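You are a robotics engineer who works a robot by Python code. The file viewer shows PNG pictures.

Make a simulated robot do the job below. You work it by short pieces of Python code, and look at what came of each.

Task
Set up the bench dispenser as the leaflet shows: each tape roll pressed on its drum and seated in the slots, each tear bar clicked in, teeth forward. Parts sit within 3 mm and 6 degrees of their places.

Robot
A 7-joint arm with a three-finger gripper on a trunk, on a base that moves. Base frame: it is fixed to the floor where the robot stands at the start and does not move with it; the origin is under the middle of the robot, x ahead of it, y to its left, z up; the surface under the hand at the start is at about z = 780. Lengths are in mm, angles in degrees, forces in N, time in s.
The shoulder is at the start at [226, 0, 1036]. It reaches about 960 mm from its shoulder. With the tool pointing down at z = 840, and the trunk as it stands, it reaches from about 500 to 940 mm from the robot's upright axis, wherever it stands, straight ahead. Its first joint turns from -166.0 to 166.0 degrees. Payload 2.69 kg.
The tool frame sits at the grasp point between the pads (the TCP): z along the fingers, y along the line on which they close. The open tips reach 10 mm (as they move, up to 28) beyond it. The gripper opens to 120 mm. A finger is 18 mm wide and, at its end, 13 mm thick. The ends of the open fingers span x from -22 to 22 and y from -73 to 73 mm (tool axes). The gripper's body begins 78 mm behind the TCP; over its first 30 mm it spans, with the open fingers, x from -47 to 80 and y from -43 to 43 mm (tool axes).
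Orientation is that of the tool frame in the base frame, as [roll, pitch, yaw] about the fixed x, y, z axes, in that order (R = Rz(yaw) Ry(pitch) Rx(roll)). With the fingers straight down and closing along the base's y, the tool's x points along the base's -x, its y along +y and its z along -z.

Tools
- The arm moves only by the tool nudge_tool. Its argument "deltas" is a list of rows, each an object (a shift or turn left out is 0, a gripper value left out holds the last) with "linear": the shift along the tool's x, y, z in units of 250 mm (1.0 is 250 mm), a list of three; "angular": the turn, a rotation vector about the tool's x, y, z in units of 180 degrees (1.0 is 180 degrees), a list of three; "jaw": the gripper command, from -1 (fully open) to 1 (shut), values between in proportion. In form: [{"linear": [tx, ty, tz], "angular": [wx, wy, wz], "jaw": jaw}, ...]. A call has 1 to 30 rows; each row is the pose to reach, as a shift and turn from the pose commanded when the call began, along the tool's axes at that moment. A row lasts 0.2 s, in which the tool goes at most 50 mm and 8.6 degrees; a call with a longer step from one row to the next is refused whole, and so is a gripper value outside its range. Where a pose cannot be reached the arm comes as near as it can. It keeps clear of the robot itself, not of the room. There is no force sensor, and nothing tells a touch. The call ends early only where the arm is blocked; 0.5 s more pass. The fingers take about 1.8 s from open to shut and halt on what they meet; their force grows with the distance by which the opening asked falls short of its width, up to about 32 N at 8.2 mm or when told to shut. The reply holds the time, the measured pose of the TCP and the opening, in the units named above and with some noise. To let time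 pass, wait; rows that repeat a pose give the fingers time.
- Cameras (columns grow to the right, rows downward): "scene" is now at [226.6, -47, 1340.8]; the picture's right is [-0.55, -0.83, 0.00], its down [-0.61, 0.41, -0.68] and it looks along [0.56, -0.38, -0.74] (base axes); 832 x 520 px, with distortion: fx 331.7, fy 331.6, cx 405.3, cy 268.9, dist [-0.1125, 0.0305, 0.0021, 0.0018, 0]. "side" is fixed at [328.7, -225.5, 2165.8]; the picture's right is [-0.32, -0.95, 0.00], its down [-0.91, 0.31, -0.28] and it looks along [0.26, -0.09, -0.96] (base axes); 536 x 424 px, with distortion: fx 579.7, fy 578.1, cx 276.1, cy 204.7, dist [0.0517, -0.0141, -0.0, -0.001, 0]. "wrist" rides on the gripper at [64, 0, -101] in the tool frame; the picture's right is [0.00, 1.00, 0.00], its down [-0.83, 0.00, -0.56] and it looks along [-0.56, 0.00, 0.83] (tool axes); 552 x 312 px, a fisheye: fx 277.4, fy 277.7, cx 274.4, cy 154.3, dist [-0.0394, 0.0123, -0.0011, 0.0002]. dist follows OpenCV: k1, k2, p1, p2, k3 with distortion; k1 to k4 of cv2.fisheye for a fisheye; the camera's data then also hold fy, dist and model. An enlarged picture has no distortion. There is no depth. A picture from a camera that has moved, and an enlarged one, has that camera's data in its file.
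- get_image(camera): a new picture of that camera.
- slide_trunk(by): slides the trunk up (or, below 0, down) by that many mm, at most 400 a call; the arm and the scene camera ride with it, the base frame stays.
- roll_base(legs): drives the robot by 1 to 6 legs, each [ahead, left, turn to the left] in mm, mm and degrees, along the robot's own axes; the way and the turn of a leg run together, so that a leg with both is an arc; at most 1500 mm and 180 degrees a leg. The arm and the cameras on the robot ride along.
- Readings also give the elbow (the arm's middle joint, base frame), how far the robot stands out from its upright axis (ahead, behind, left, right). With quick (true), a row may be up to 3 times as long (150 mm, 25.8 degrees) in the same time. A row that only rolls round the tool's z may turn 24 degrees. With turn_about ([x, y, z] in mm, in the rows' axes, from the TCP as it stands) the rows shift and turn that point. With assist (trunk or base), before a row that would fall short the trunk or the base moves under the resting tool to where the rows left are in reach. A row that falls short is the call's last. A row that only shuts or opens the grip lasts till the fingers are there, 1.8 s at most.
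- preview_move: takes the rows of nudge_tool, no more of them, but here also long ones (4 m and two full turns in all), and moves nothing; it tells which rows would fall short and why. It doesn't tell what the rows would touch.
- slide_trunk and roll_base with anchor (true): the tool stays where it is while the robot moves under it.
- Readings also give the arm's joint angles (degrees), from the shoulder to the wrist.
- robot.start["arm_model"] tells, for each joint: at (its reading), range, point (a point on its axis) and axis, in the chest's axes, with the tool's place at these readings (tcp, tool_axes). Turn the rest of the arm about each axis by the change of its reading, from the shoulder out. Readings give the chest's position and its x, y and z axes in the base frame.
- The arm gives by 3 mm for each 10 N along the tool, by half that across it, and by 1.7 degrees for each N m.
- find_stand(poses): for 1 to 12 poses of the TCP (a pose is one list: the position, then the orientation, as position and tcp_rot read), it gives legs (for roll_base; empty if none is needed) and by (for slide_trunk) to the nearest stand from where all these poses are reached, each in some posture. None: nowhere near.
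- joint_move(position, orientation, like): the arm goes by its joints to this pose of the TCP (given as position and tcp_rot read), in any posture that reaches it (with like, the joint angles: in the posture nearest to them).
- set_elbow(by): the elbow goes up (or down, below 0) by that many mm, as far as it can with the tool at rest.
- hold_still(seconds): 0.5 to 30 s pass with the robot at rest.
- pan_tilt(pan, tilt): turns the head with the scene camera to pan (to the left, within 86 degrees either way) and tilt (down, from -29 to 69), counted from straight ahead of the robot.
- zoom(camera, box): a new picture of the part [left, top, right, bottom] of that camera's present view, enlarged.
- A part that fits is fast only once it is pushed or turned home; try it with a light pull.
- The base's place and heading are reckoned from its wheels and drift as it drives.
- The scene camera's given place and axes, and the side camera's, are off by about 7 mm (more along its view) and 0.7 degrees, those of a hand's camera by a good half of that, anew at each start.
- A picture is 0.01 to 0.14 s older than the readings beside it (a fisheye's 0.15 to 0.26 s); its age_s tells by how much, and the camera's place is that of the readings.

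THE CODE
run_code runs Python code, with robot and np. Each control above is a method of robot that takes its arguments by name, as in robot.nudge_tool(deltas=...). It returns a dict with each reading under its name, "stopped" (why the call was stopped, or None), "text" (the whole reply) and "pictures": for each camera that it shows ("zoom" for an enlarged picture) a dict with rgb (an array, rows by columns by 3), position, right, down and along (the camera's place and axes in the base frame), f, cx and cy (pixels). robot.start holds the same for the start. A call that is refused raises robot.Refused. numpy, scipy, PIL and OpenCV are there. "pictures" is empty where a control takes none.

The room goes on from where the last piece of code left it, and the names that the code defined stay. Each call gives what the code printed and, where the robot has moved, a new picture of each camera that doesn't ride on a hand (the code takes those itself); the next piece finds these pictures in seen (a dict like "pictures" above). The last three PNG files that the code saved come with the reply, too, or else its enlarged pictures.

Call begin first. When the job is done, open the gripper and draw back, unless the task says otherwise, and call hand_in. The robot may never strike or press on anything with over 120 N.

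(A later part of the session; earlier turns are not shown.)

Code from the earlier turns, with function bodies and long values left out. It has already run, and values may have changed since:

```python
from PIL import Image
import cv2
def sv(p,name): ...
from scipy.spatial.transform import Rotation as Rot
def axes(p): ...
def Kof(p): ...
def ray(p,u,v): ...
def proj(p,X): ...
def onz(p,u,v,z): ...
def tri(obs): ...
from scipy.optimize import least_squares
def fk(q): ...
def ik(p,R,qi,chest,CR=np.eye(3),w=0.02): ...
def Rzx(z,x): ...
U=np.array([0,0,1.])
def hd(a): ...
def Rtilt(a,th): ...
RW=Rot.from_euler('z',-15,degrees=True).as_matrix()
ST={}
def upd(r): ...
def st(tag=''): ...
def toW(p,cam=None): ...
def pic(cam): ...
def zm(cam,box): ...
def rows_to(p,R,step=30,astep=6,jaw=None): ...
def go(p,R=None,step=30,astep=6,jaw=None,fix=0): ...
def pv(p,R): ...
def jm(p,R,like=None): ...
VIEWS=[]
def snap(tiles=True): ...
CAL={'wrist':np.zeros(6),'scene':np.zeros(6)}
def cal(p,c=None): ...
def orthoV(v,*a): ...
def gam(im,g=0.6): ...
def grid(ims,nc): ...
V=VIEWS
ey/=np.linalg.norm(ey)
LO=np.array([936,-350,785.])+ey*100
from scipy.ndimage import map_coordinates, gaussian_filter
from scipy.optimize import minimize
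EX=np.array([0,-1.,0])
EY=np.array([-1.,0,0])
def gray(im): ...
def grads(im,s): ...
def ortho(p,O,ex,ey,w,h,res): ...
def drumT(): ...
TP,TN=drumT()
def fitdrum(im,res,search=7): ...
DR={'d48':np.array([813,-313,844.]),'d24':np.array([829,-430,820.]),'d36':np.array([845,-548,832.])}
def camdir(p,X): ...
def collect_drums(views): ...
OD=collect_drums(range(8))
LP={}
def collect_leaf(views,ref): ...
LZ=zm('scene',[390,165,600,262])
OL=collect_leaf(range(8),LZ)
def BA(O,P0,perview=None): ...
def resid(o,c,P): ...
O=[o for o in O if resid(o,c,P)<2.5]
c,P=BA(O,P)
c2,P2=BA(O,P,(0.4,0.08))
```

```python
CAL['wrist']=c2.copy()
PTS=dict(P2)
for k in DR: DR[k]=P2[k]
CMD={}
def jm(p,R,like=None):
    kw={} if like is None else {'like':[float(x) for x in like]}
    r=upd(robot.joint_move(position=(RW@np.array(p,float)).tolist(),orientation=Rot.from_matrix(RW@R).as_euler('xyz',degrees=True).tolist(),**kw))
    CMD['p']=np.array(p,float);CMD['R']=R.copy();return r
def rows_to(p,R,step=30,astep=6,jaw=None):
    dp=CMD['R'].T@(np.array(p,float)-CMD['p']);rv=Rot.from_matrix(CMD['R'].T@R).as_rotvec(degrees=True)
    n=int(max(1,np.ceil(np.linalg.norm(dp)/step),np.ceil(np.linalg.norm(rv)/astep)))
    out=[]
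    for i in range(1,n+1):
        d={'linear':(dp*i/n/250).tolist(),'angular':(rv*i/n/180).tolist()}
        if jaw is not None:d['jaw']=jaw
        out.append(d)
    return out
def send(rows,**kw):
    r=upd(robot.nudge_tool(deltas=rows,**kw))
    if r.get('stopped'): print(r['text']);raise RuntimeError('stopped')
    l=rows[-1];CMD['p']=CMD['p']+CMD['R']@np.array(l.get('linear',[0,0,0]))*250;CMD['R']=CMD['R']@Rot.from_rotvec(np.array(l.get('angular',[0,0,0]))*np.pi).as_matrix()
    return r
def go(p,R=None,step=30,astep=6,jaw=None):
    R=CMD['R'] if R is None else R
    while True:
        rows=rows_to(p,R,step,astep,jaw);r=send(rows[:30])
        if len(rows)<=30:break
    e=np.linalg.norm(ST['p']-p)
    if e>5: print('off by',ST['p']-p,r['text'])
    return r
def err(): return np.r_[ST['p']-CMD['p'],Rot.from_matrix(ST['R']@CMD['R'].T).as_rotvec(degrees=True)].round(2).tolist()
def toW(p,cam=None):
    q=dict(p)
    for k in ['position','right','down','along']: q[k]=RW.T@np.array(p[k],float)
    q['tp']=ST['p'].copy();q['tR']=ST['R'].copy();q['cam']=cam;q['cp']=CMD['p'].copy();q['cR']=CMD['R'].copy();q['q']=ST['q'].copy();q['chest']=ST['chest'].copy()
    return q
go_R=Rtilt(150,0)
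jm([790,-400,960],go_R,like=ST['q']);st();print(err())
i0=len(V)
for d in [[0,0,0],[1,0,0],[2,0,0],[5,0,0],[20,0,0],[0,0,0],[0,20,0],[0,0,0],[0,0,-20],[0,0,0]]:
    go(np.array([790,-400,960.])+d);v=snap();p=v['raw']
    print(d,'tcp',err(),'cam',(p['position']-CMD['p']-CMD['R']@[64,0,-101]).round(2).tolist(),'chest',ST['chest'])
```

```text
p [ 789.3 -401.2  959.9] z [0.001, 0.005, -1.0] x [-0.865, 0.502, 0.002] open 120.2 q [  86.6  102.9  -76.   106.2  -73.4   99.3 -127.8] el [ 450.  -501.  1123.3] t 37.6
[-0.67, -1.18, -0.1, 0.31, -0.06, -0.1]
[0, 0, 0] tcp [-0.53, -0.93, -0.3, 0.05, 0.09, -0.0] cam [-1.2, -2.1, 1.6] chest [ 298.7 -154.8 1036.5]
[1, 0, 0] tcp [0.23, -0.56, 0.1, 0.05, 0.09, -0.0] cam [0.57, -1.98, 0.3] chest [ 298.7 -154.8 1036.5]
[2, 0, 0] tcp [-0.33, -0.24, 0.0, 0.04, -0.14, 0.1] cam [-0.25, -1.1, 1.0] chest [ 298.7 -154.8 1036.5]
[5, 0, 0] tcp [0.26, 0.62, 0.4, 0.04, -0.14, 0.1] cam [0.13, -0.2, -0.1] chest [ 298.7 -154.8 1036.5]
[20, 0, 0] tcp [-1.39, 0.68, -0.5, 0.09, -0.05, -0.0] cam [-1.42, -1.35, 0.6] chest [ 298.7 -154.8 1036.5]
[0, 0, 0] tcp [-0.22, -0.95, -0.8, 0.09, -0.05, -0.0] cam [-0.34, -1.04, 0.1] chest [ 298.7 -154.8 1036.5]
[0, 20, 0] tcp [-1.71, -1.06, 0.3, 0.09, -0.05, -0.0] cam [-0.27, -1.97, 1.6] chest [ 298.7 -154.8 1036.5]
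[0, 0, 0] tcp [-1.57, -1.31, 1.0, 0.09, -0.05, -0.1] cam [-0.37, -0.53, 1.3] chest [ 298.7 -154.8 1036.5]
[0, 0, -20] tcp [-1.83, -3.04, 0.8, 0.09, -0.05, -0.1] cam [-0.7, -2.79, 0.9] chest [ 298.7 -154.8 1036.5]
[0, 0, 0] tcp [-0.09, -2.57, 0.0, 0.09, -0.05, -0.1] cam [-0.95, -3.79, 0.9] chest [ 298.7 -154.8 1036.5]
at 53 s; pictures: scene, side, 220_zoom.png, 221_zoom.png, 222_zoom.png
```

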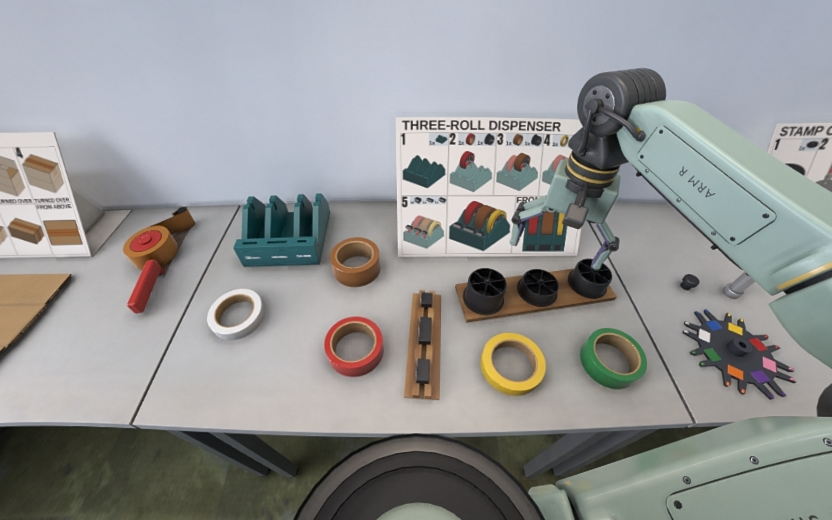

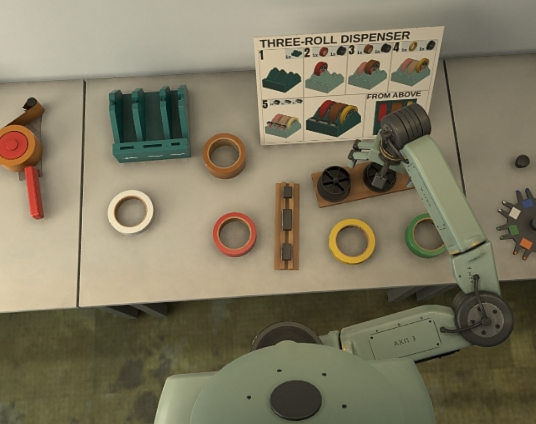

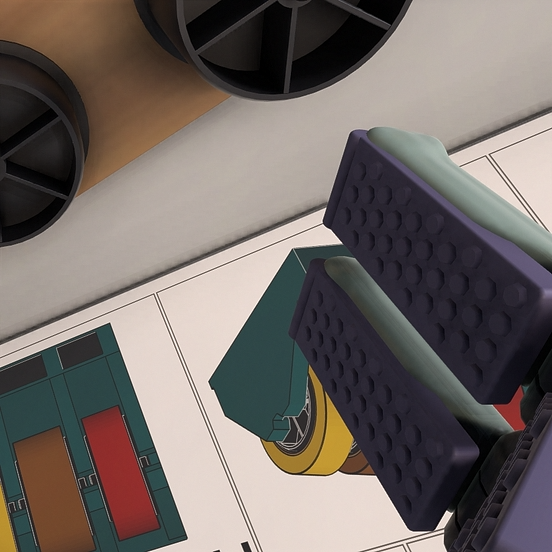

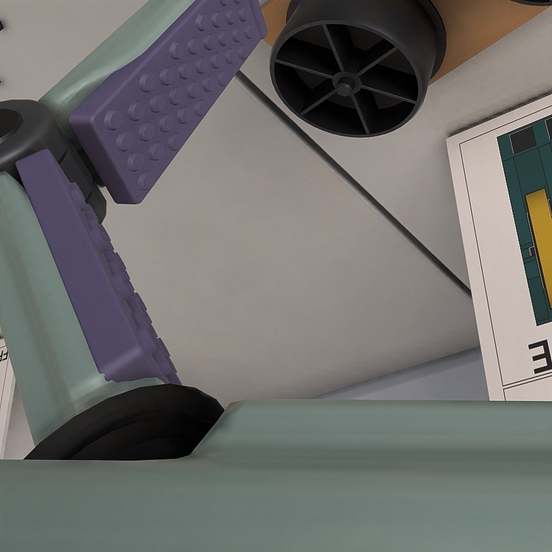

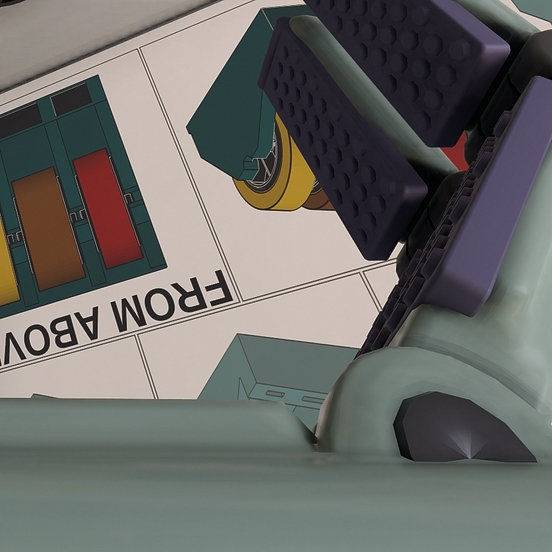

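```python
import io,contextlib
def quiet(f,*a,**k):
    with contextlib.redirect_stdout(io.StringIO()): return f(*a,**k)
ids=range(i0,len(V))
O2=quiet(collect_drums,ids)+collect_leaf(ids,LZ)
def camnom(p,R):
    A=R@Rot.from_euler('xyz',[-33.75,0,89.72],degrees=True).as_matrix();return p+R@np.array([64,0.2,-101.5]),A
for i in ids:
    o=[a for a in O2 if a[3]==i and a[0] in PTS];p=V[i]['raw']
    q=dict(p);q['position'],A=camnom(p['cp'],p['cR']);q['right'],q['down'],q['along']=A.T;q=cal(q)
    def f(x):
        A=Rot.from_rotvec(np.radians(x[3:])).as_matrix()@axes(q)
        return np.r_[np.ravel([np.cross(PTS[k]-q['position']-x[:3],A@d) for k,_,d,_ in o]),x[3:]*1.]
    s=least_squares(f,np.zeros(6),loss='soft_l1',f_scale=.2)
    print(i,len(o),'true-cmd',s.x.round(2).tolist(),'cam-cmd',(cal(p)['position']-q['position']).round(2).tolist(),'tcp-cmd',(p['tp']-p['cp']).round(2).tolist(),p['q'])
sv(V[-1]['raw'],'a.png')
```

```text
8 11 true-cmd [0.41, -0.75, -0.15, 0.09, -0.07, -0.06] cam-cmd [-1.3, -2.27, 1.1] tcp-cmd [-0.53, -0.93, -0.3] [  86.6  102.9  -76.   106.2  -73.4   99.3 -127.8]
9 11 true-cmd [0.46, -0.66, -0.11, 0.07, -0.06, -0.07] cam-cmd [0.47, -2.15, -0.2] tcp-cmd [0.23, -0.56, 0.1] [  86.4  102.9  -76.1  106.1  -73.4   99.3 -127.8]
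10 12 true-cmd [-0.16, -0.18, 0.09, 0.1, -0.05, -0.05] cam-cmd [-0.35, -1.27, 0.5] tcp-cmd [-0.33, -0.24, 0.0] [  86.3  103.   -76.1  106.   -73.4   99.3 -127.7]
11 11 true-cmd [-0.05, -0.18, -0.03, 0.09, -0.05, -0.06] cam-cmd [0.03, -0.37, -0.6] tcp-cmd [0.26, 0.62, 0.4] [  85.8  103.   -76.2  105.5  -73.5   99.3 -127.8]
12 12 true-cmd [-0.17, -0.79, 0.02, 0.16, -0.04, -0.05] cam-cmd [-1.51, -1.52, 0.1] tcp-cmd [-1.39, 0.68, -0.5] [  83.6  103.1  -77.   102.9  -74.    99.3 -128.3]
13 11 true-cmd [-0.26, -1.03, -0.73, 0.08, -0.07, -0.08] cam-cmd [-0.44, -1.21, -0.4] tcp-cmd [-0.22, -0.95, -0.8] [  86.7  102.8  -76.   106.3  -73.5   99.4 -127.8]
14 13 true-cmd [-0.29, -1.05, 0.72, 0.06, -0.06, -0.07] cam-cmd [-0.38, -2.14, 1.1] tcp-cmd [-1.71, -1.06, 0.3] [  85.7  103.2  -75.5  108.3  -72.6   99.1 -124.7]
15 11 true-cmd [-0.29, -1.16, 0.96, 0.08, -0.06, -0.07] cam-cmd [-0.47, -0.7, 0.8] tcp-cmd [-1.57, -1.31, 1.0] [  86.6  102.8  -75.8  106.2  -73.4   99.6 -127.8]
16 11 true-cmd [-1.29, -2.16, -0.03, 0.08, -0.07, -0.07] cam-cmd [-0.8, -2.96, 0.4] tcp-cmd [-1.83, -3.04, 0.8] [  87.1  101.3  -77.5  107.6  -75.3   98.1 -127.5]
17 11 true-cmd [-1.2, -3.2, -0.01, 0.09, -0.06, -0.06] cam-cmd [-1.04, -3.96, 0.4] tcp-cmd [-0.09, -2.57, 0.0] [  86.8  102.6  -75.8  106.2  -73.6   99.7 -128. ]
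at 53 s; pictures: a.png
```

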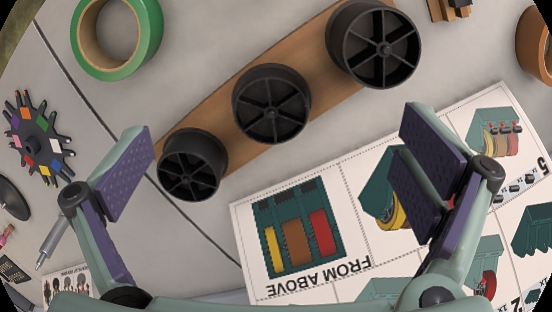

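```python
offs=np.array([v['raw']['tR'].T@(v['raw']['position']-v['raw']['tp']) for v in V]);print(offs.mean(0),offs.std(0))
RC=Rot.from_matrix([v['raw']['tR'].T@axes(v['raw']) for v in V]).mean();print(RC.as_euler('xyz',degrees=True).round(2).tolist());RC=RC.as_matrix()
OFF=offs.mean(0)
def fuse(p):
    if p['cam']!='wrist' or p.get('fused'): return p
    A=axes(p);R=Rot.from_matrix([p['tR'],A@RC.T]).mean().as_matrix()
    t=(p['tp']+p['position']-R@OFF)/2
    p['ep']=t;p['eR']=R;p['position']=t+R@OFF;p['right'],p['down'],p['along']=(R@RC).T;p['fused']=True
    return p
for v in V:
    fuse(v['raw']);[fuse(z) for z in v['z']]
def pic(cam): return fuse(toW(robot.get_image(camera=cam)['pictures'][cam],cam))
def zm(cam,box): return fuse(toW(robot.zoom(camera=cam,box=[int(round(b)) for b in box])['pictures']['zoom'],cam))
O=[o for o in O if o[0] in P]
O2=[o for o in O2 if o[0] in PTS and resid(o,CAL['wrist'],PTS)<2.2]
c,P=BA(O+O2,PTS);print({k:P[k] for k in DR})
c2,P2=BA(O+O2,P,(0.45,0.05));print({k:P2[k] for k in DR})
def sync():
    p=pic('wrist');CMD['p']=p['ep'].copy();CMD['R']=p['eR'].copy();return p
def mv(p,R=None,step=30,astep=6,jaw=None,fix=1,tol=0.8):
    "free-air move, closed on the fused reading"
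    R=CMD['R'] if R is None else R;p=np.array(p,float)
    go(p,R,step,astep,jaw)
    for i in range(fix):
        sync()
        if np.linalg.norm(CMD['p']-p)<tol and Rot.from_matrix(CMD['R'].T@R).magnitude()<0.004: break
        go(p,R,step,astep)
def snap(tiles=True):
    upd(robot.hold_still(seconds=0.5))
    v={'raw':pic('wrist'),'z':[]}
    if tiles:
        for b in [[92,0,276,104],[276,0,460,104],[92,104,276,208],[276,104,460,208],[92,190,276,294],[276,190,460,294]]:
            v['z'].append(zm('wrist',b))
    VIEWS.append(v);return v
sv(V[-1]['raw'],'a.png')
```

```text
[  63.6   -0.1 -101.7] [1.  0.9 0.8]
[-33.75, 0.01, 89.72]
cal [1.92, -1.46, -0.99, -0.04, -0.48, -0.36] sd [0.18, 0.29, 0.41, 0.03, 0.04, 0.04] rms 0.673 max 1.61
{0: 0.46, 1: 0.76, 2: 0.28, 3: 0.28, 4: 0.69, 5: 0.72, 6: 0.28, 7: 0.31, 8: 1.4, 9: 0.19, 10: 0.55, 11: 0.74, 12: 0.82, 13: 0.31, 14: 0.42, 15: 0.55, 16: 0.78, 17: 0.72}
{'d48': array([ 812.1, -312.2,  844.2]), 'd24': array([ 828.6, -429.7,  820.2]), 'd36': array([ 844.7, -546.4,  833.6])}
cal [1.07, -1.36, -0.82, 0.03, -0.33, -0.22] sd [0.37, 1.09, 1.59, 0.05, 0.1, 0.13] rms 0.109 max 0.79
{0: 0.08, 1: 0.18, 2: 0.07, 3: 0.14, 4: 0.09, 5: 0.09, 6: 0.08, 7: 0.12, 8: 0.09, 9: 0.06, 10: 0.04, 11: 0.04, 12: 0.11, 13: 0.04, 14: 0.06, 15: 0.03, 16: 0.05, 17: 0.04}
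[[0.49, -0.59, 0.01, -0.06, -0.03, 0.04], [-0.38, 0.34, -0.2, 0.01, 0.04, -0.01], [-0.12, -0.36, 0.19, -0.01, 0.0, -0.01], [-0.12, -0.04, 0.36, -0.01, 0.01, 0.02], [0.17, 0.53, -0.27, 0.02, -0.0, 0.02], [-0.73, -0.41, 0.16, -0.05, 0.03, 0.03], [0.35, -0.29, -0.01, -0.03, -0.01, -0.0], [0.03, 0.04, 0.3, 0.01, -0.02, 0.01], [1.19, 0.64, -0.12, 0.03, -0.04, 0.01], [-0.15, 0.25, 0.13, 0.02, -0.01, -0.05], [-0.14, 0.36, -0.31, 0.02, 0.02, -0.01], [-0.6, -0.39, -0.07, -0.0, 0.02, -0.03], [0.83, -0.21, 0.13, 0.01, -0.01, 0.0], [-0.17, -0.21, 0.03, 0.01, -0.01, -0.05], [0.3, -0.02, 0.2, -0.0, -0.01, -0.05], [0.45, -0.15, 0.11, -0.0, -0.02, 0.02], [-0.27, 0.57, -0.48, 0.01, 0.02, 0.02], [-0.81, 0.05, -0.19, -0.0, 0.02, 0.03]]
{'d48': array([ 812.1, -312.3,  844. ]), 'd24': array([ 828.5, -429.8,  819.7]), 'd36': array([ 844.7, -547. ,  832.1])}
at 53 s; pictures: a.png
```

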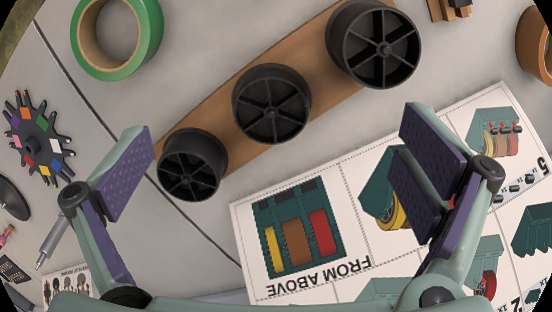

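```python
CAL['wrist']=c2.copy();PTS=dict(P2)
for k in DR: DR[k]=P2[k]
sync()
i1=len(V)
for p,a,th in [([740,-150,940],160,0),([760,-90,940],90,0),([900,20,970],120,0),([960,110,980],180,0),([1000,130,980],90,0),([1000,100,980],0,0),([1000,100,980],-90,0)]:
    mv(p,Rtilt(a,th),astep=8);v=snap();st()
print(i1)
sv(grid([v['raw']['rgb'] for v in V[i1:]],2),'a.png')
```

```text
p [ 739.9 -150.2  939.8] z [-0.001, 0.008, -1.0] x [-0.941, 0.337, 0.003] open 120.2 q [ 68.1 107.7 -73.4 129.5 -65.7  90.6 -96.6] el [ 552.5 -462.5 1154.3] t 56.6
 p [760.6 -90.2 940.5] z [-0.0, 0.002, -1.0] x [-0.005, 1.0, 0.002] open 120.2 q [ 56.2 108.5 -75.7 125.1 -66.6  90.3 -19.4] el [ 613.7 -421.2 1157.6] t 59.7
 p [899.5  20.2 970.7] z [0.002, -0.001, -1.0] x [-0.497, 0.868, -0.002] open 120.2 q [ 27.6 107.7 -82.4  90.2 -72.4  97.1 -55.3] el [ 712.9 -285.7 1147.4] t 62.6
 p [960.4 110.2 980.4] z [0.004, 0.009, -1.0] x [-1.0, 0.002, -0.003] open 120.2 q [   7.8  105.   -83.3   64.4  -79.1  101.9 -121.6] el [ 746.5 -169.2 1132.8] t 65.6
 p [999.6 130.6 980.5] z [-0.0, 0.003, -1.0] x [-0.002, 1.0, 0.003] open 120.2 q [ -2.1 106.5 -90.1  45.7 -77.9 101.3 -41.6] el [ 740.1 -109.6 1137.6] t 69.4
 p [998.2  98.8 980.3] z [0.002, -0.005, -1.0] x [1.0, -0.002, 0.002] open 120.2 q [  3.5 108.9 -93.4  52.1 -73.1  99.   49. ] el [ 742.5 -143.  1149.9] t 73.3
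 p [1001.5  100.4  980. ] z [0.007, -0.002, -1.0] x [0.0, -1.0, 0.002] open 120.2 q [  2.7 111.6 -99.6  51.4 -67.6  96.1 137.7] el [ 735.1 -137.8 1165.3] t 77.3
18
at 77 s; pictures: scene, side, a.png
```

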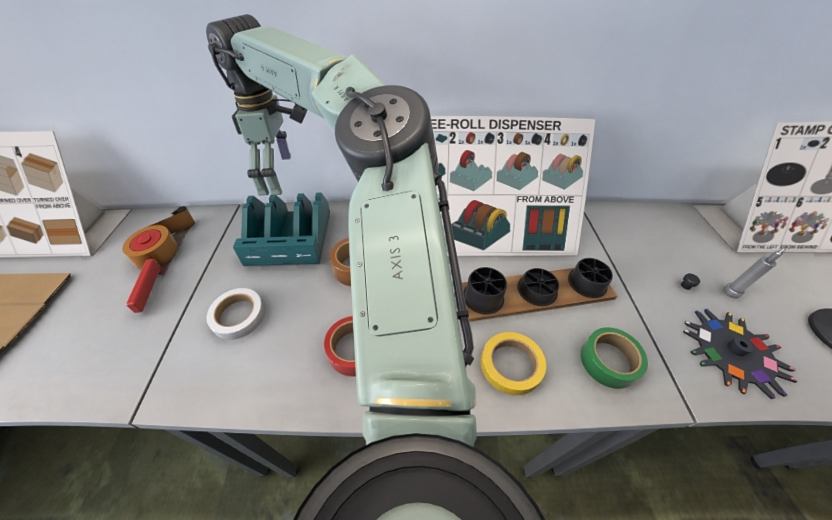

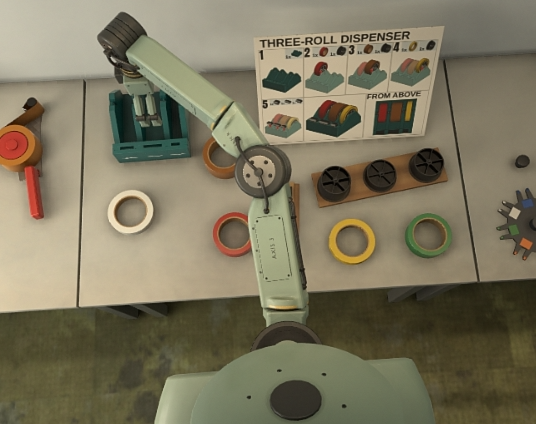

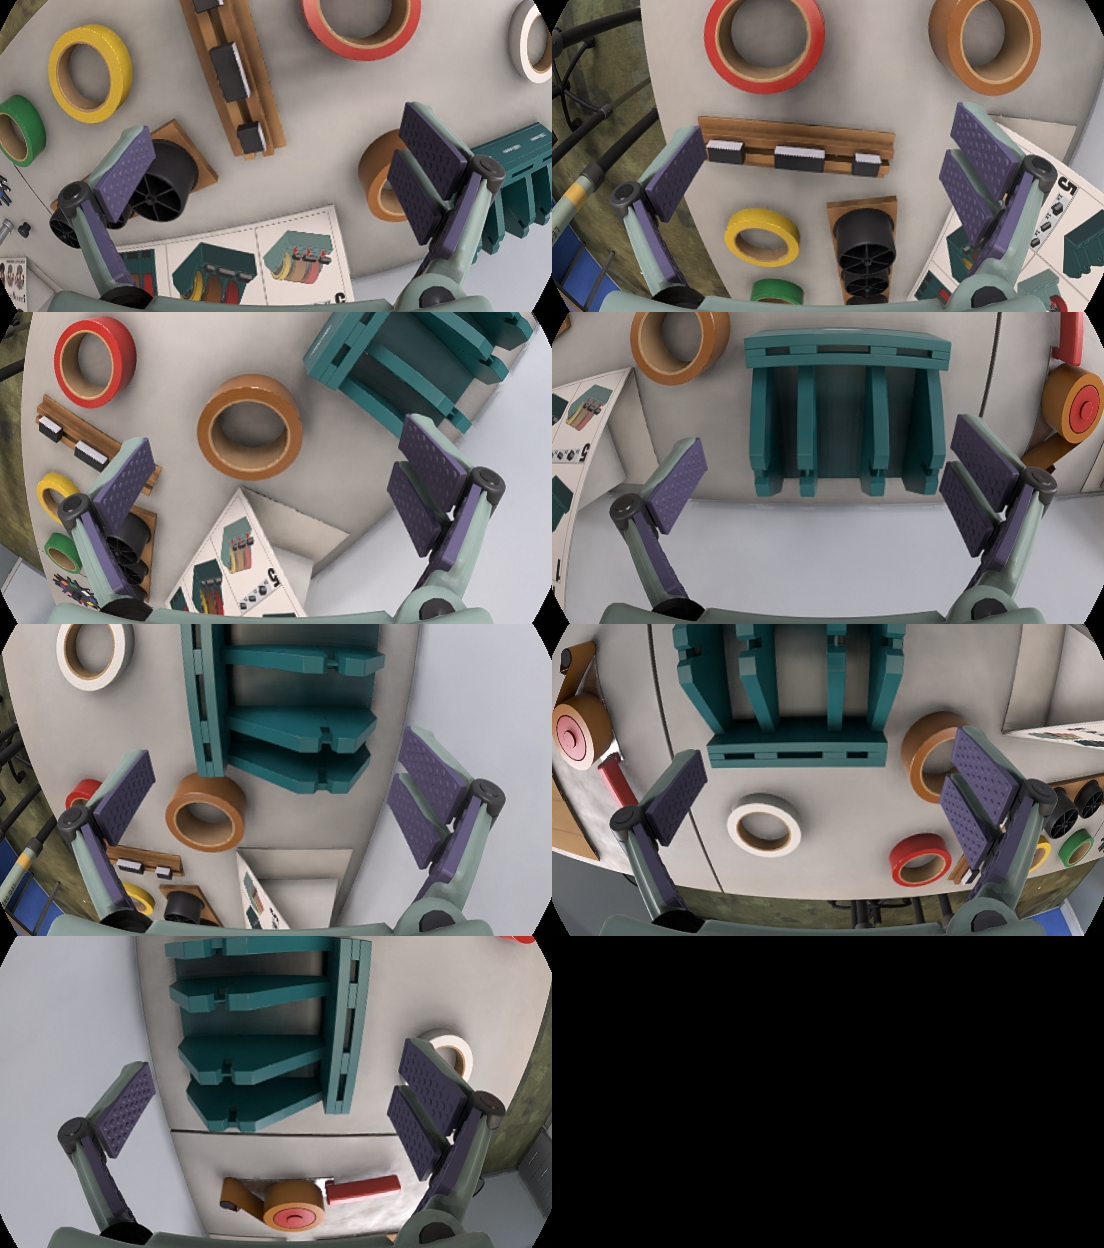

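```python
from PIL import ImageDraw
print(tri([(V[21]['raw'],807-552,470-312),(V[22]['raw'],326,737-624),(V[24]['raw'],222,997-936),(V[23]['raw'],836-552,651-624)]))
print(tri([(V[21]['raw'],746-552,337-312),(V[22]['raw'],199,776-624),(V[23]['raw'],886-552,766-624)]))
print(tri([(V[21]['raw'],951-552,340-312),(V[24]['raw'],348,1113-936),(V[23]['raw'],711-552,768-624)]))
def og(v,O,w,h,res,ex=EX,ey=EY,tick=10,g=0.7):
    "ortho picture with ticks (labels are offsets along ex, ey in mm)"
    im=orthoV(v,O,ex,ey,w,h,res)[0] if 'z' in v else ortho(v,O,ex,ey,w,h,res)[0]
    I=Image.fromarray(gam(im,g));d=ImageDraw.Draw(I);H,W=im.shape[:2]
    for a in np.arange(-(w//2//tick)*tick,w/2,tick):
        x=a/res+(W-1)/2;d.line([x,0,x,6],fill=(255,255,0));d.text((x-6,7),str(int(a)),fill=(255,255,0))
        for b in np.arange(-(h//2//tick)*tick,h/2,tick):
            y=b/res+(H-1)/2;d.ellipse([x-.7,y-.7,x+.7,y+.7],fill=(255,255,0) if (a or b) else (255,0,0))
    for b in np.arange(-(h//2//tick)*tick,h/2,tick):
        y=b/res+(H-1)/2;d.line([0,y,6,y],fill=(255,255,0));d.text((8,y-5),str(int(b)),fill=(255,255,0))
    return np.array(I)
sv(grid([og(V[i],[1020,115,890],200,60,0.2) for i in (21,22,23,24)],1),'a.png')
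```

```text
(array([1041.6,   92.4,  870.7]), array([0.9, 4.2, 3.3, 5.7]))
(array([921.7,  40.1, 847.1]), array([2.4, 0.5, 2.3]))
(array([919.5, 221.6, 846.8]), array([1. , 1.6, 1.5]))
at 77 s; pictures: a.png
```

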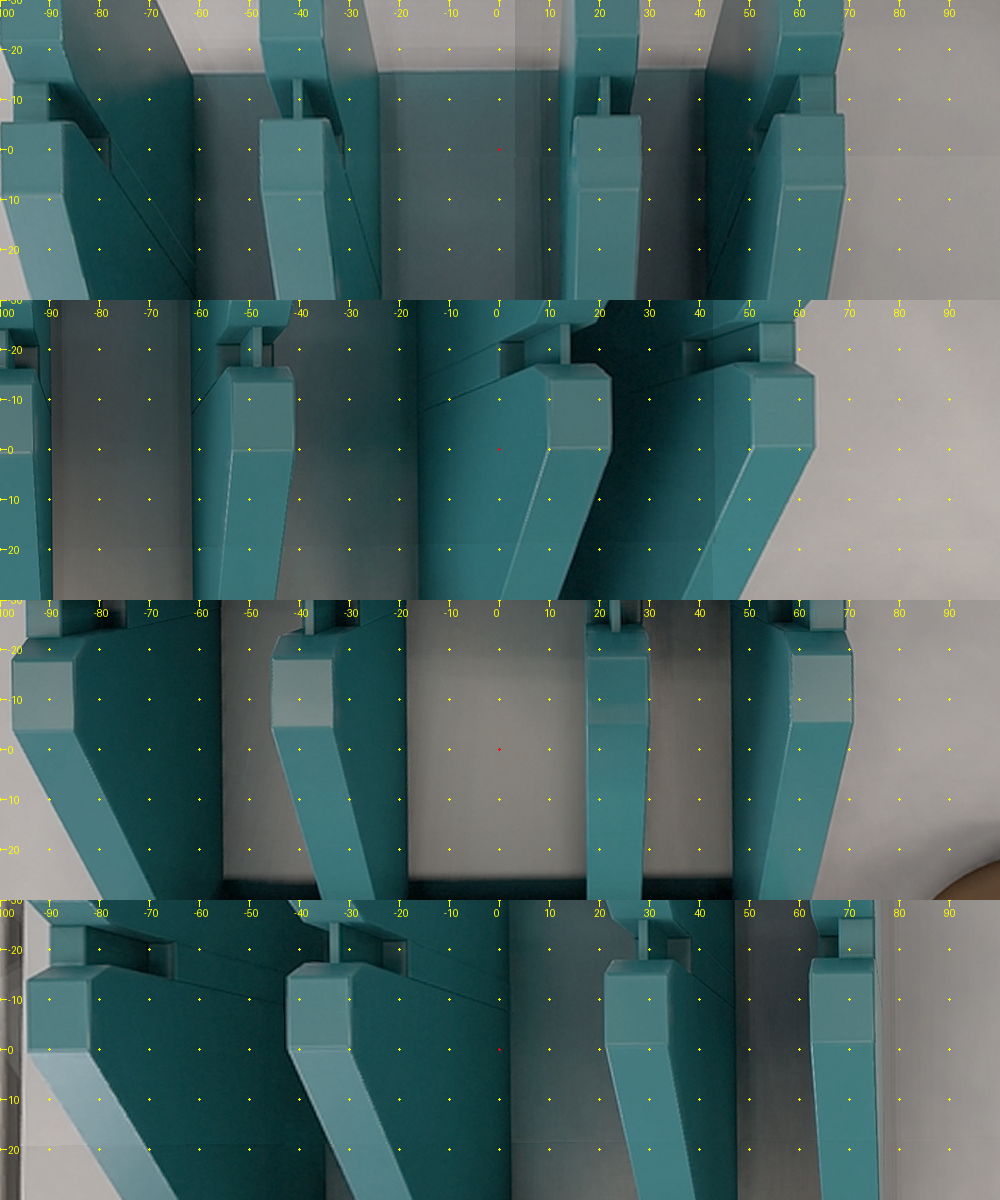

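```python
def cpos(v): return cal(v['raw'] if 'raw' in v else v)['position']
def otri(obs,O,ex=EX,ey=EY):
    A=np.zeros((3,3));b=np.zeros(3);rs=[]
    for v,a,c in obs:
        o=cpos(v);d=np.array(O,float)+a*np.array(ex)+c*np.array(ey)-o;d/=np.linalg.norm(d);M=np.eye(3)-np.outer(d,d);A+=M;b+=M@o;rs.append((o,M))
    X=np.linalg.solve(A,b)
    return X,np.array([np.linalg.norm(M@(X-o)) for o,M in rs])
print(otri([(V[21],-47.5,8),(V[22],-53.3,.2),(V[23],-45.3,-4.3),(V[24],-42.3,0)],[1020,115,890]))
X,e=otri([(V[21],28,7.8),(V[22],22.3,-.3),(V[23],30,-5.3),(V[24],33.6,-1)],[1020,115,890]);print(X,e)
sv(grid([og(V[i],[1040,130,X[2]],200,70,0.2) for i in (21,22,23,24)],1),'a.png')
```

```text
(array([1021.2,  166.1,  875.2]), array([0.4, 0.1, 1. , 0.6]))
[1022.1   84.7  874.6] [0.6 0.3 0.7 0.7]
at 77 s; pictures: a.png
```

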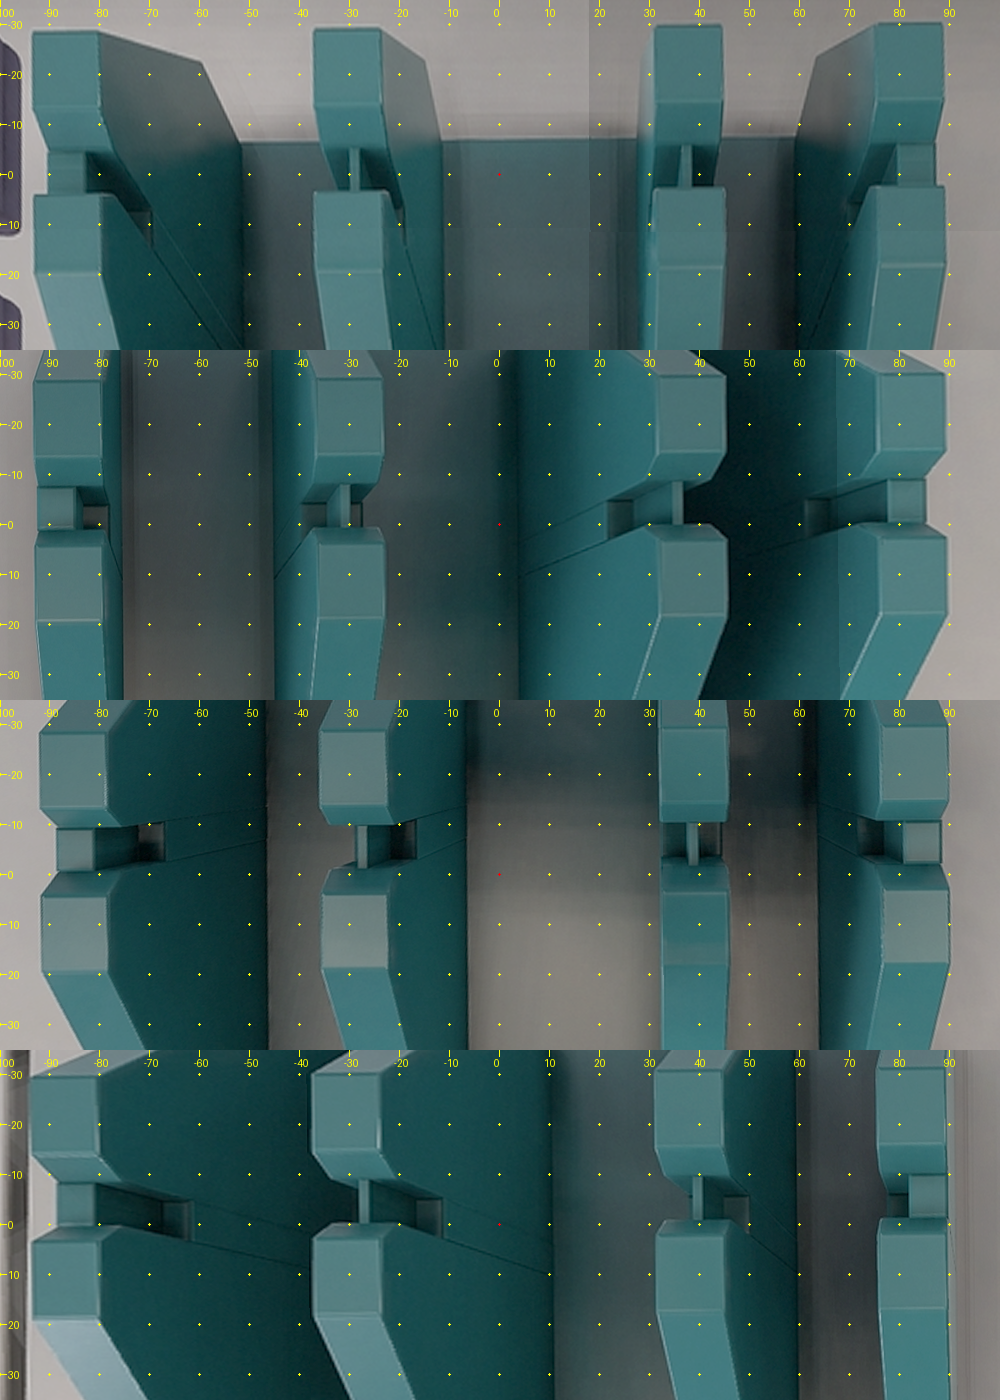

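```python
ims=[og(V[i],O,130,130,0.3) for i,O in [(19,[708,-63,816]),(18,[708,-63,816]),(20,[708,-63,816]),(20,[910,-48,828]),(19,[910,-48,828]),(22,[910,-48,828]),(2,[672,-344,804]),(1,[672,-344,804]),(18,[672,-344,804])]]
sv(grid(ims,3),'a.png')
sv(grid([og(V[i],[829,-430,792],380,160,0.4,tick=20) for i in (0,5,6)],1),'b.png')
```

```text
at 77 s; pictures: a.png, b.png
```

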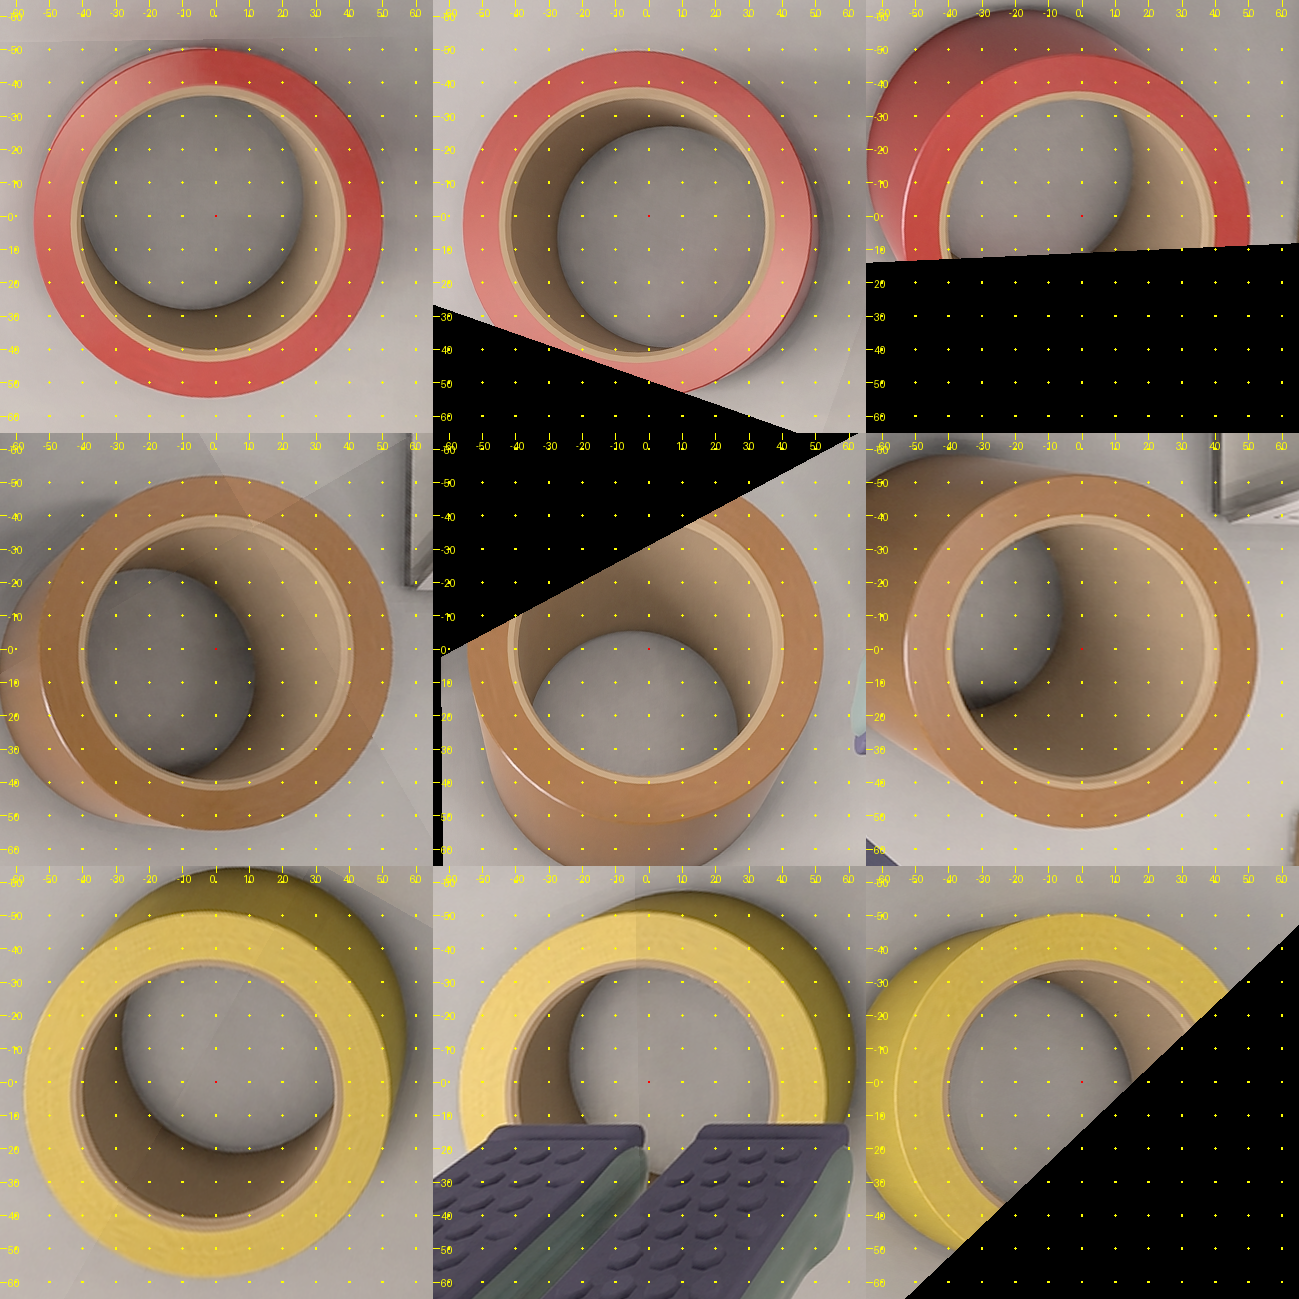

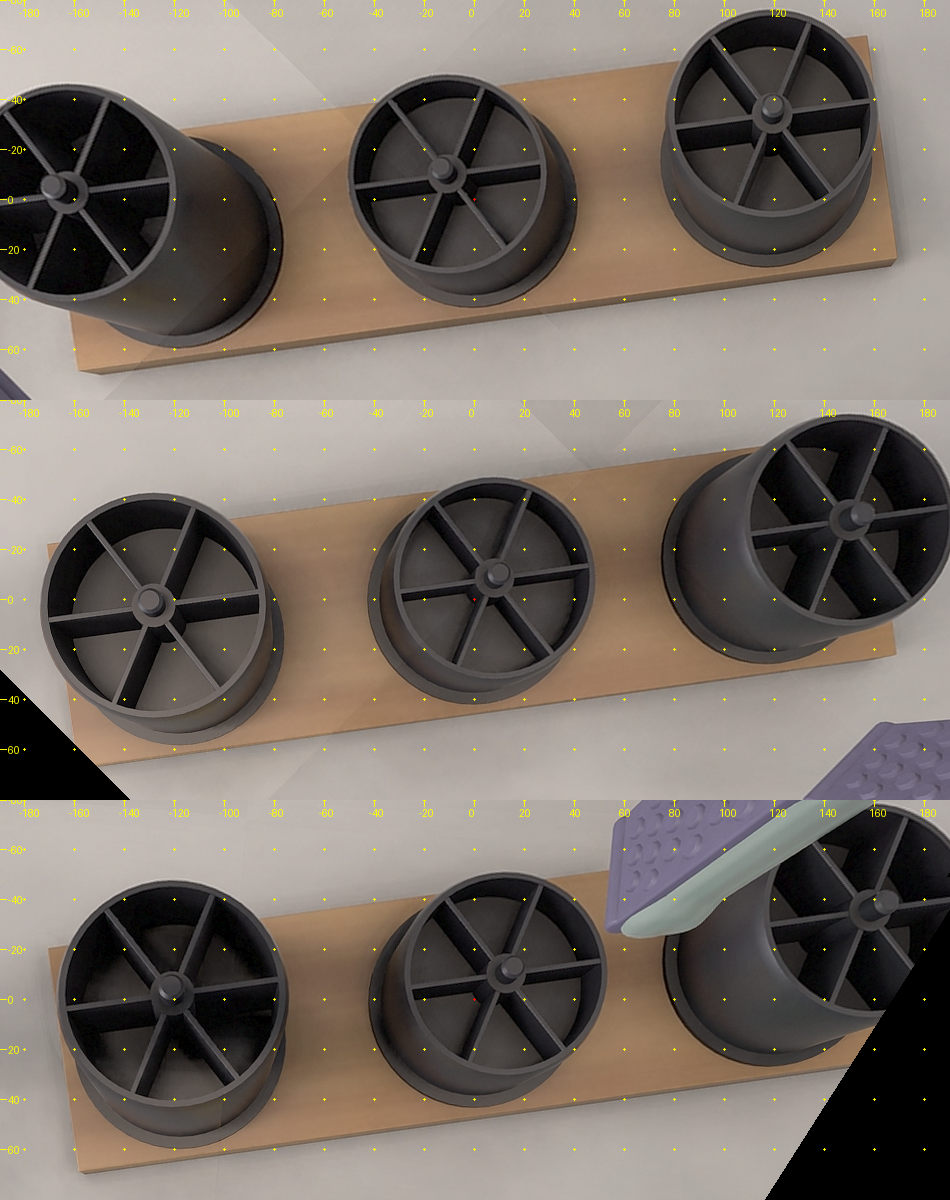

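```python
ROLL={'red':dict(c=np.array([705.8,-60.7,816]),r=52.25,w=36),'brown':dict(c=np.array([909.2,-48,828]),r=53,w=48),'yellow':dict(c=np.array([668.2,-342,804]),r=55,w=24)}
go([850,20,1000],Rtilt(0,0),astep=8)
go([730,-50,930],Rtilt(98,0),astep=8)
mv([705.8,-60.7,860]);st()
v=snap()
def circ(img,res,items):
    I=Image.fromarray(img);d=ImageDraw.Draw(I);H,W=img.shape[:2]
    for (a,b,r) in items:
        for t in np.arange(0,360,6):
            x=(a+r*np.cos(np.radians(t)))/res+(W-1)/2;y=(b+r*np.sin(np.radians(t)))/res+(H-1)/2;d.ellipse([x-1,y-1,x+1,y+1],fill=(0,255,255))
    return np.array(I)
sv(circ(og(v,ROLL['red']['c'],140,140,0.2),0.2,[(0,0,52.25),(0,0,41)]),'a.png');sv(v['raw'],'b.png')
```

```text
p [705.4 -62.1 860.4] z [-0.003, -0.006, -1.0] x [-0.139, 0.99, -0.005] open 120.2 q [ 51.4  95.8 -81.3 137.1 -79.5  92.  -12.2] el [ 645.6 -417.5 1079.2] t 85.0
at 86 s; pictures: scene, side, a.png, b.png
```

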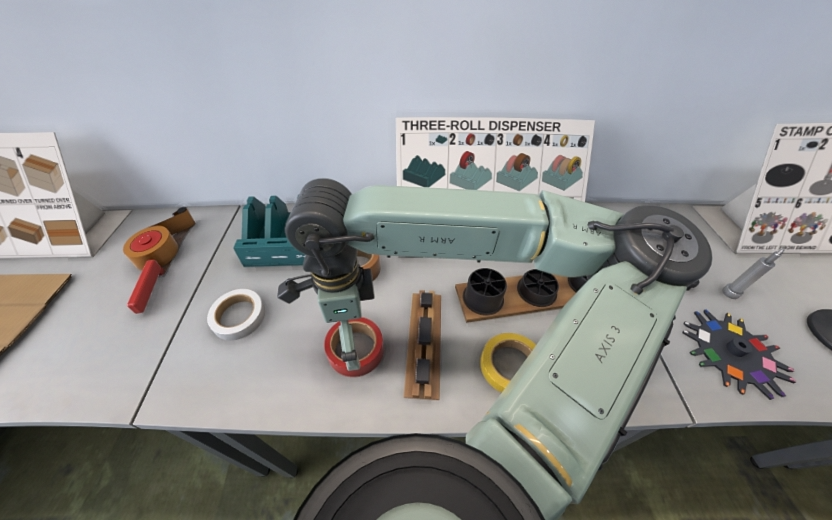

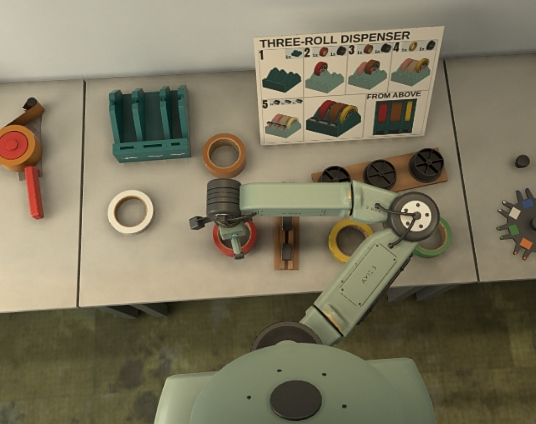

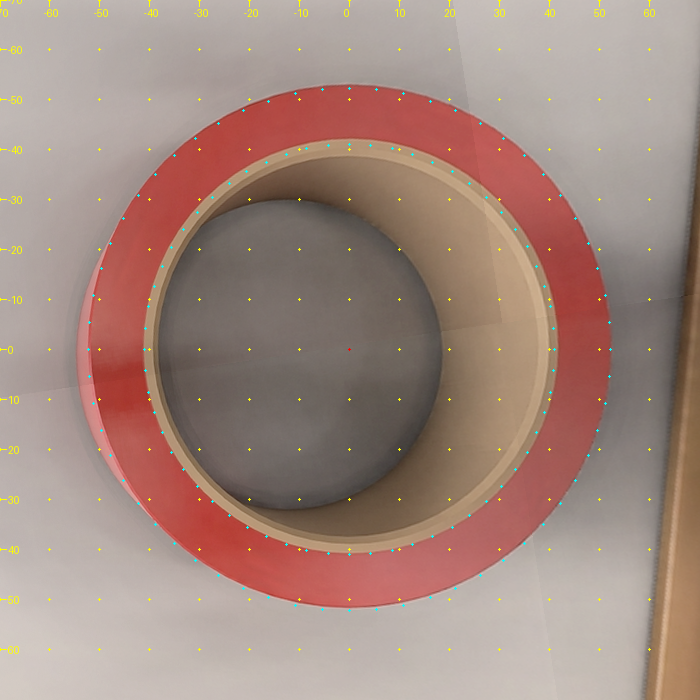

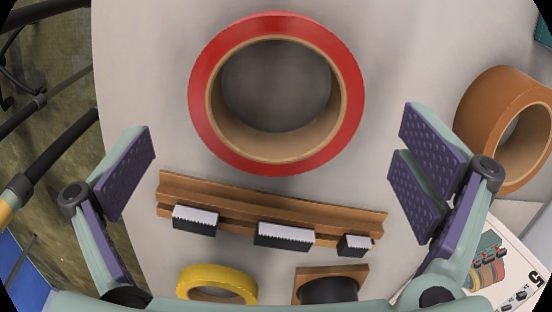

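```python
def jaw(j,n=2):
    return send([{'jaw':j}]*n)
def jfor(o): return float(np.clip(1-2*o/120.,-1,1))
mv([706.3,-60.9,830]);mv([706.3,-60.9,807],step=12);st()
jaw(1);st('closed');print(err())
v=snap();sv(v['raw'],'a.png')
sv(zm('scene',[290,290,420,390]),'b.png')
```

```text
p [708.  -62.1 807.5] z [-0.005, 0.001, -1.0] x [-0.143, 0.99, 0.002] open 120.2 q [ 51.6  92.4 -90.2 137.8 -88.3  88.  -12.3] el [ 647.5 -418.7 1055.1] t 88.4
closed p [708.2 -60.7 807.1] z [-0.005, 0.001, -1.0] x [-0.143, 0.99, 0.002] open 103.4 q [ 51.6  92.5 -90.  137.8 -88.1  88.  -12.3] el [ 647.2 -416.9 1054.1] t 89.5
[1.93, 0.24, 0.1, 0.06, 0.31, 0.2]
at 90 s; pictures: scene, side, a.png, b.png
```

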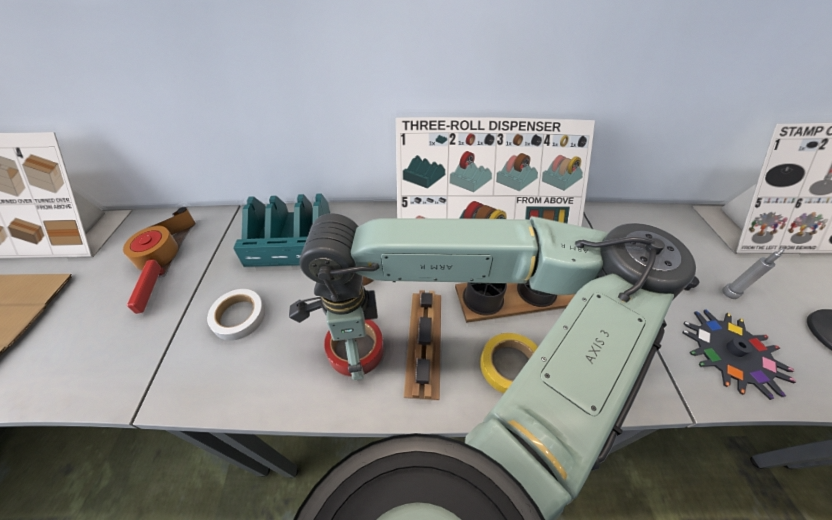

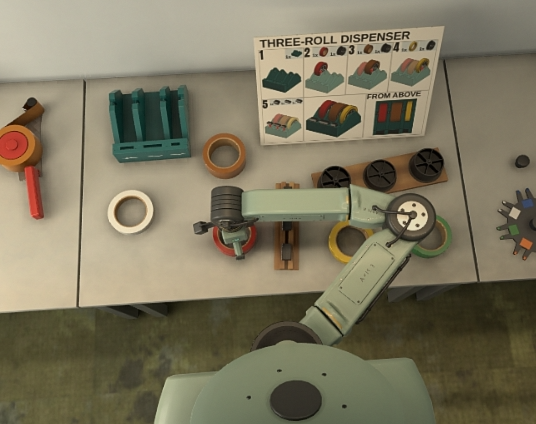

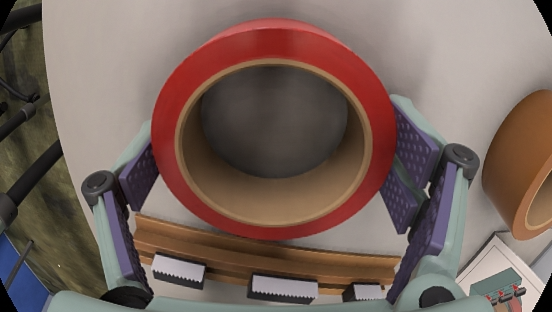

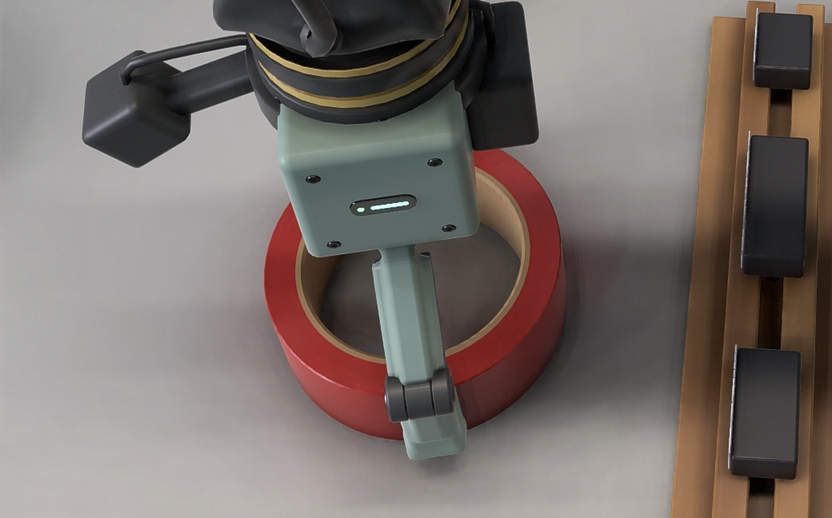

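```python
def sample(v,X):
    "colour at 3D points from the best tile"
    out=np.full((len(X),3),np.nan)
    for z in (v['z'] if 'z' in v else [v]):
        p=cal(z);c=(X-p['position'])@axes(p);uv=np.c_[c[:,0]/c[:,2]*p['f']+p['cx'],c[:,1]/c[:,2]*p['f']+p['cy']]
        H,W=p['rgb'].shape[:2];m=(uv[:,0]>=-.6)&(uv[:,0]<=W-.4)&(uv[:,1]>=-.6)&(uv[:,1]<=H-.4)&np.isnan(out[:,0])&(c[:,2]>5)
        if m.any(): out[m]=np.array([map_coordinates(p['rgb'][...,k].astype(float),uv[m].T[::-1],order=1,mode='nearest') for k in range(3)]).T
    return out
def basis(n):
    n=n/np.linalg.norm(n);a=np.cross(n,[0,0,1.] if abs(n[2])<.9 else [1.,0,0]);a/=np.linalg.norm(a);return a,np.cross(n,a),n
def satf(c): return (c.max(-1)-c.min(-1))/(c.max(-1)+1)
def edgepts(v,c,n,r,feat,sign,span=2.5,angs=np.arange(0,360,4.),thr=0.05):
    a,b,n=basis(n);s=np.arange(-span,span+.01,.1);D=np.cos(np.radians(angs))[:,None]*a+np.sin(np.radians(angs))[:,None]*b
    X=c+D[:,None,:]*(r+s)[None,:,None];F=feat(sample(v,X.reshape(-1,3))).reshape(len(angs),-1)
    out=[]
    for i in range(len(angs)):
        if np.isnan(F[i]).any(): continue
        g=gaussian_filter(F[i],2.5,order=1,mode='nearest')*sign*6;j=g.argmax()
        if g[j]>thr and 1<j<len(s)-2: out.append(X[i,j])
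    return np.array(out)
def fitcirc(v,c,n,rs,freeN=True,span=2.5):
    "rs: list of (radius, feature, sign)"
    o=cpos(v);c=np.array(c,float);n=np.array(n,float)
    for it in range(3):
        E=[(r,edgepts(v,c,n,r,f,sg,span if it==0 else 1.5)) for r,f,sg in rs];a,b,n0=basis(n);c0=c.copy()
        def f(x):
            nn=n0+(x[3]*a+x[4]*b)/57.3*freeN;nn/=np.linalg.norm(nn);cc=c0+x[:3];out=[]
            for r,P in E:
                if len(P)==0: continue
                d=P-o;Y=o+d*(((cc-o)@nn)/(d@nn))[:,None];out.append(np.linalg.norm(Y-cc,axis=1)-r)
            return np.r_[np.concatenate(out),x[3:]*.02]
        s=least_squares(f,np.zeros(5),loss='cauchy',f_scale=.15);x=s.x
        n=n0+(x[3]*a+x[4]*b)/57.3*freeN;n/=np.linalg.norm(n);c=c0+x[:3]
    return c,n,(len(s.fun),round(float(np.median(abs(s.fun))),3))
def intool(v,c,n=None):
    p=v['raw'];a=p['eR'].T@(c-p['ep'])
    return a if n is None else (a,p['eR'].T@n)
v0=v
print('on table',fitcirc(v0,[707,-61,816],U,[(41.2,satf,1)]),fitcirc(V[-2],[707,-61,816],U,[(41.2,satf,1)]))
sync();go([706,-61,920],step=25)
go([780,-400,930]);mv([844.7,-547,885]);st()
v=snap();p=v['raw']
c,n,e=fitcirc(v,p['ep']+p['eR']@[0,0,-9],-p['eR'][:,2],[(41.2,satf,1)]);print(c,n.round(3).tolist(),e,intool(v,c))
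sv(v['raw'],'a.png');sv(circ(og(v,DR['d36'],110,110,0.2),0.2,[(0,0,35.7)]),'b.png')
```

```text
on table (array([708. , -59.6, 816.8]), array([ 0., -0.,  1.]), (92, 0.001)) (array([706.6, -60.5, 816.8]), array([0., 0., 1.]), (92, 0.002))
 p [ 843.7 -546.9  885.4] z [-0.005, 0.001, -1.0] x [-0.143, 0.99, 0.002] open 103.4 q [ 80.4  95.9 -84.2  78.8 -85.1  97.  -99.6] el [ 486.2 -505.  1077.3] t 97.0
[ 843.8 -545.7  895. ] [-0.0, -0.001, 1.0] (92, 0.002) [ 1.3  0.1 -9.5]
at 98 s; pictures: scene, side, a.png, b.png
```

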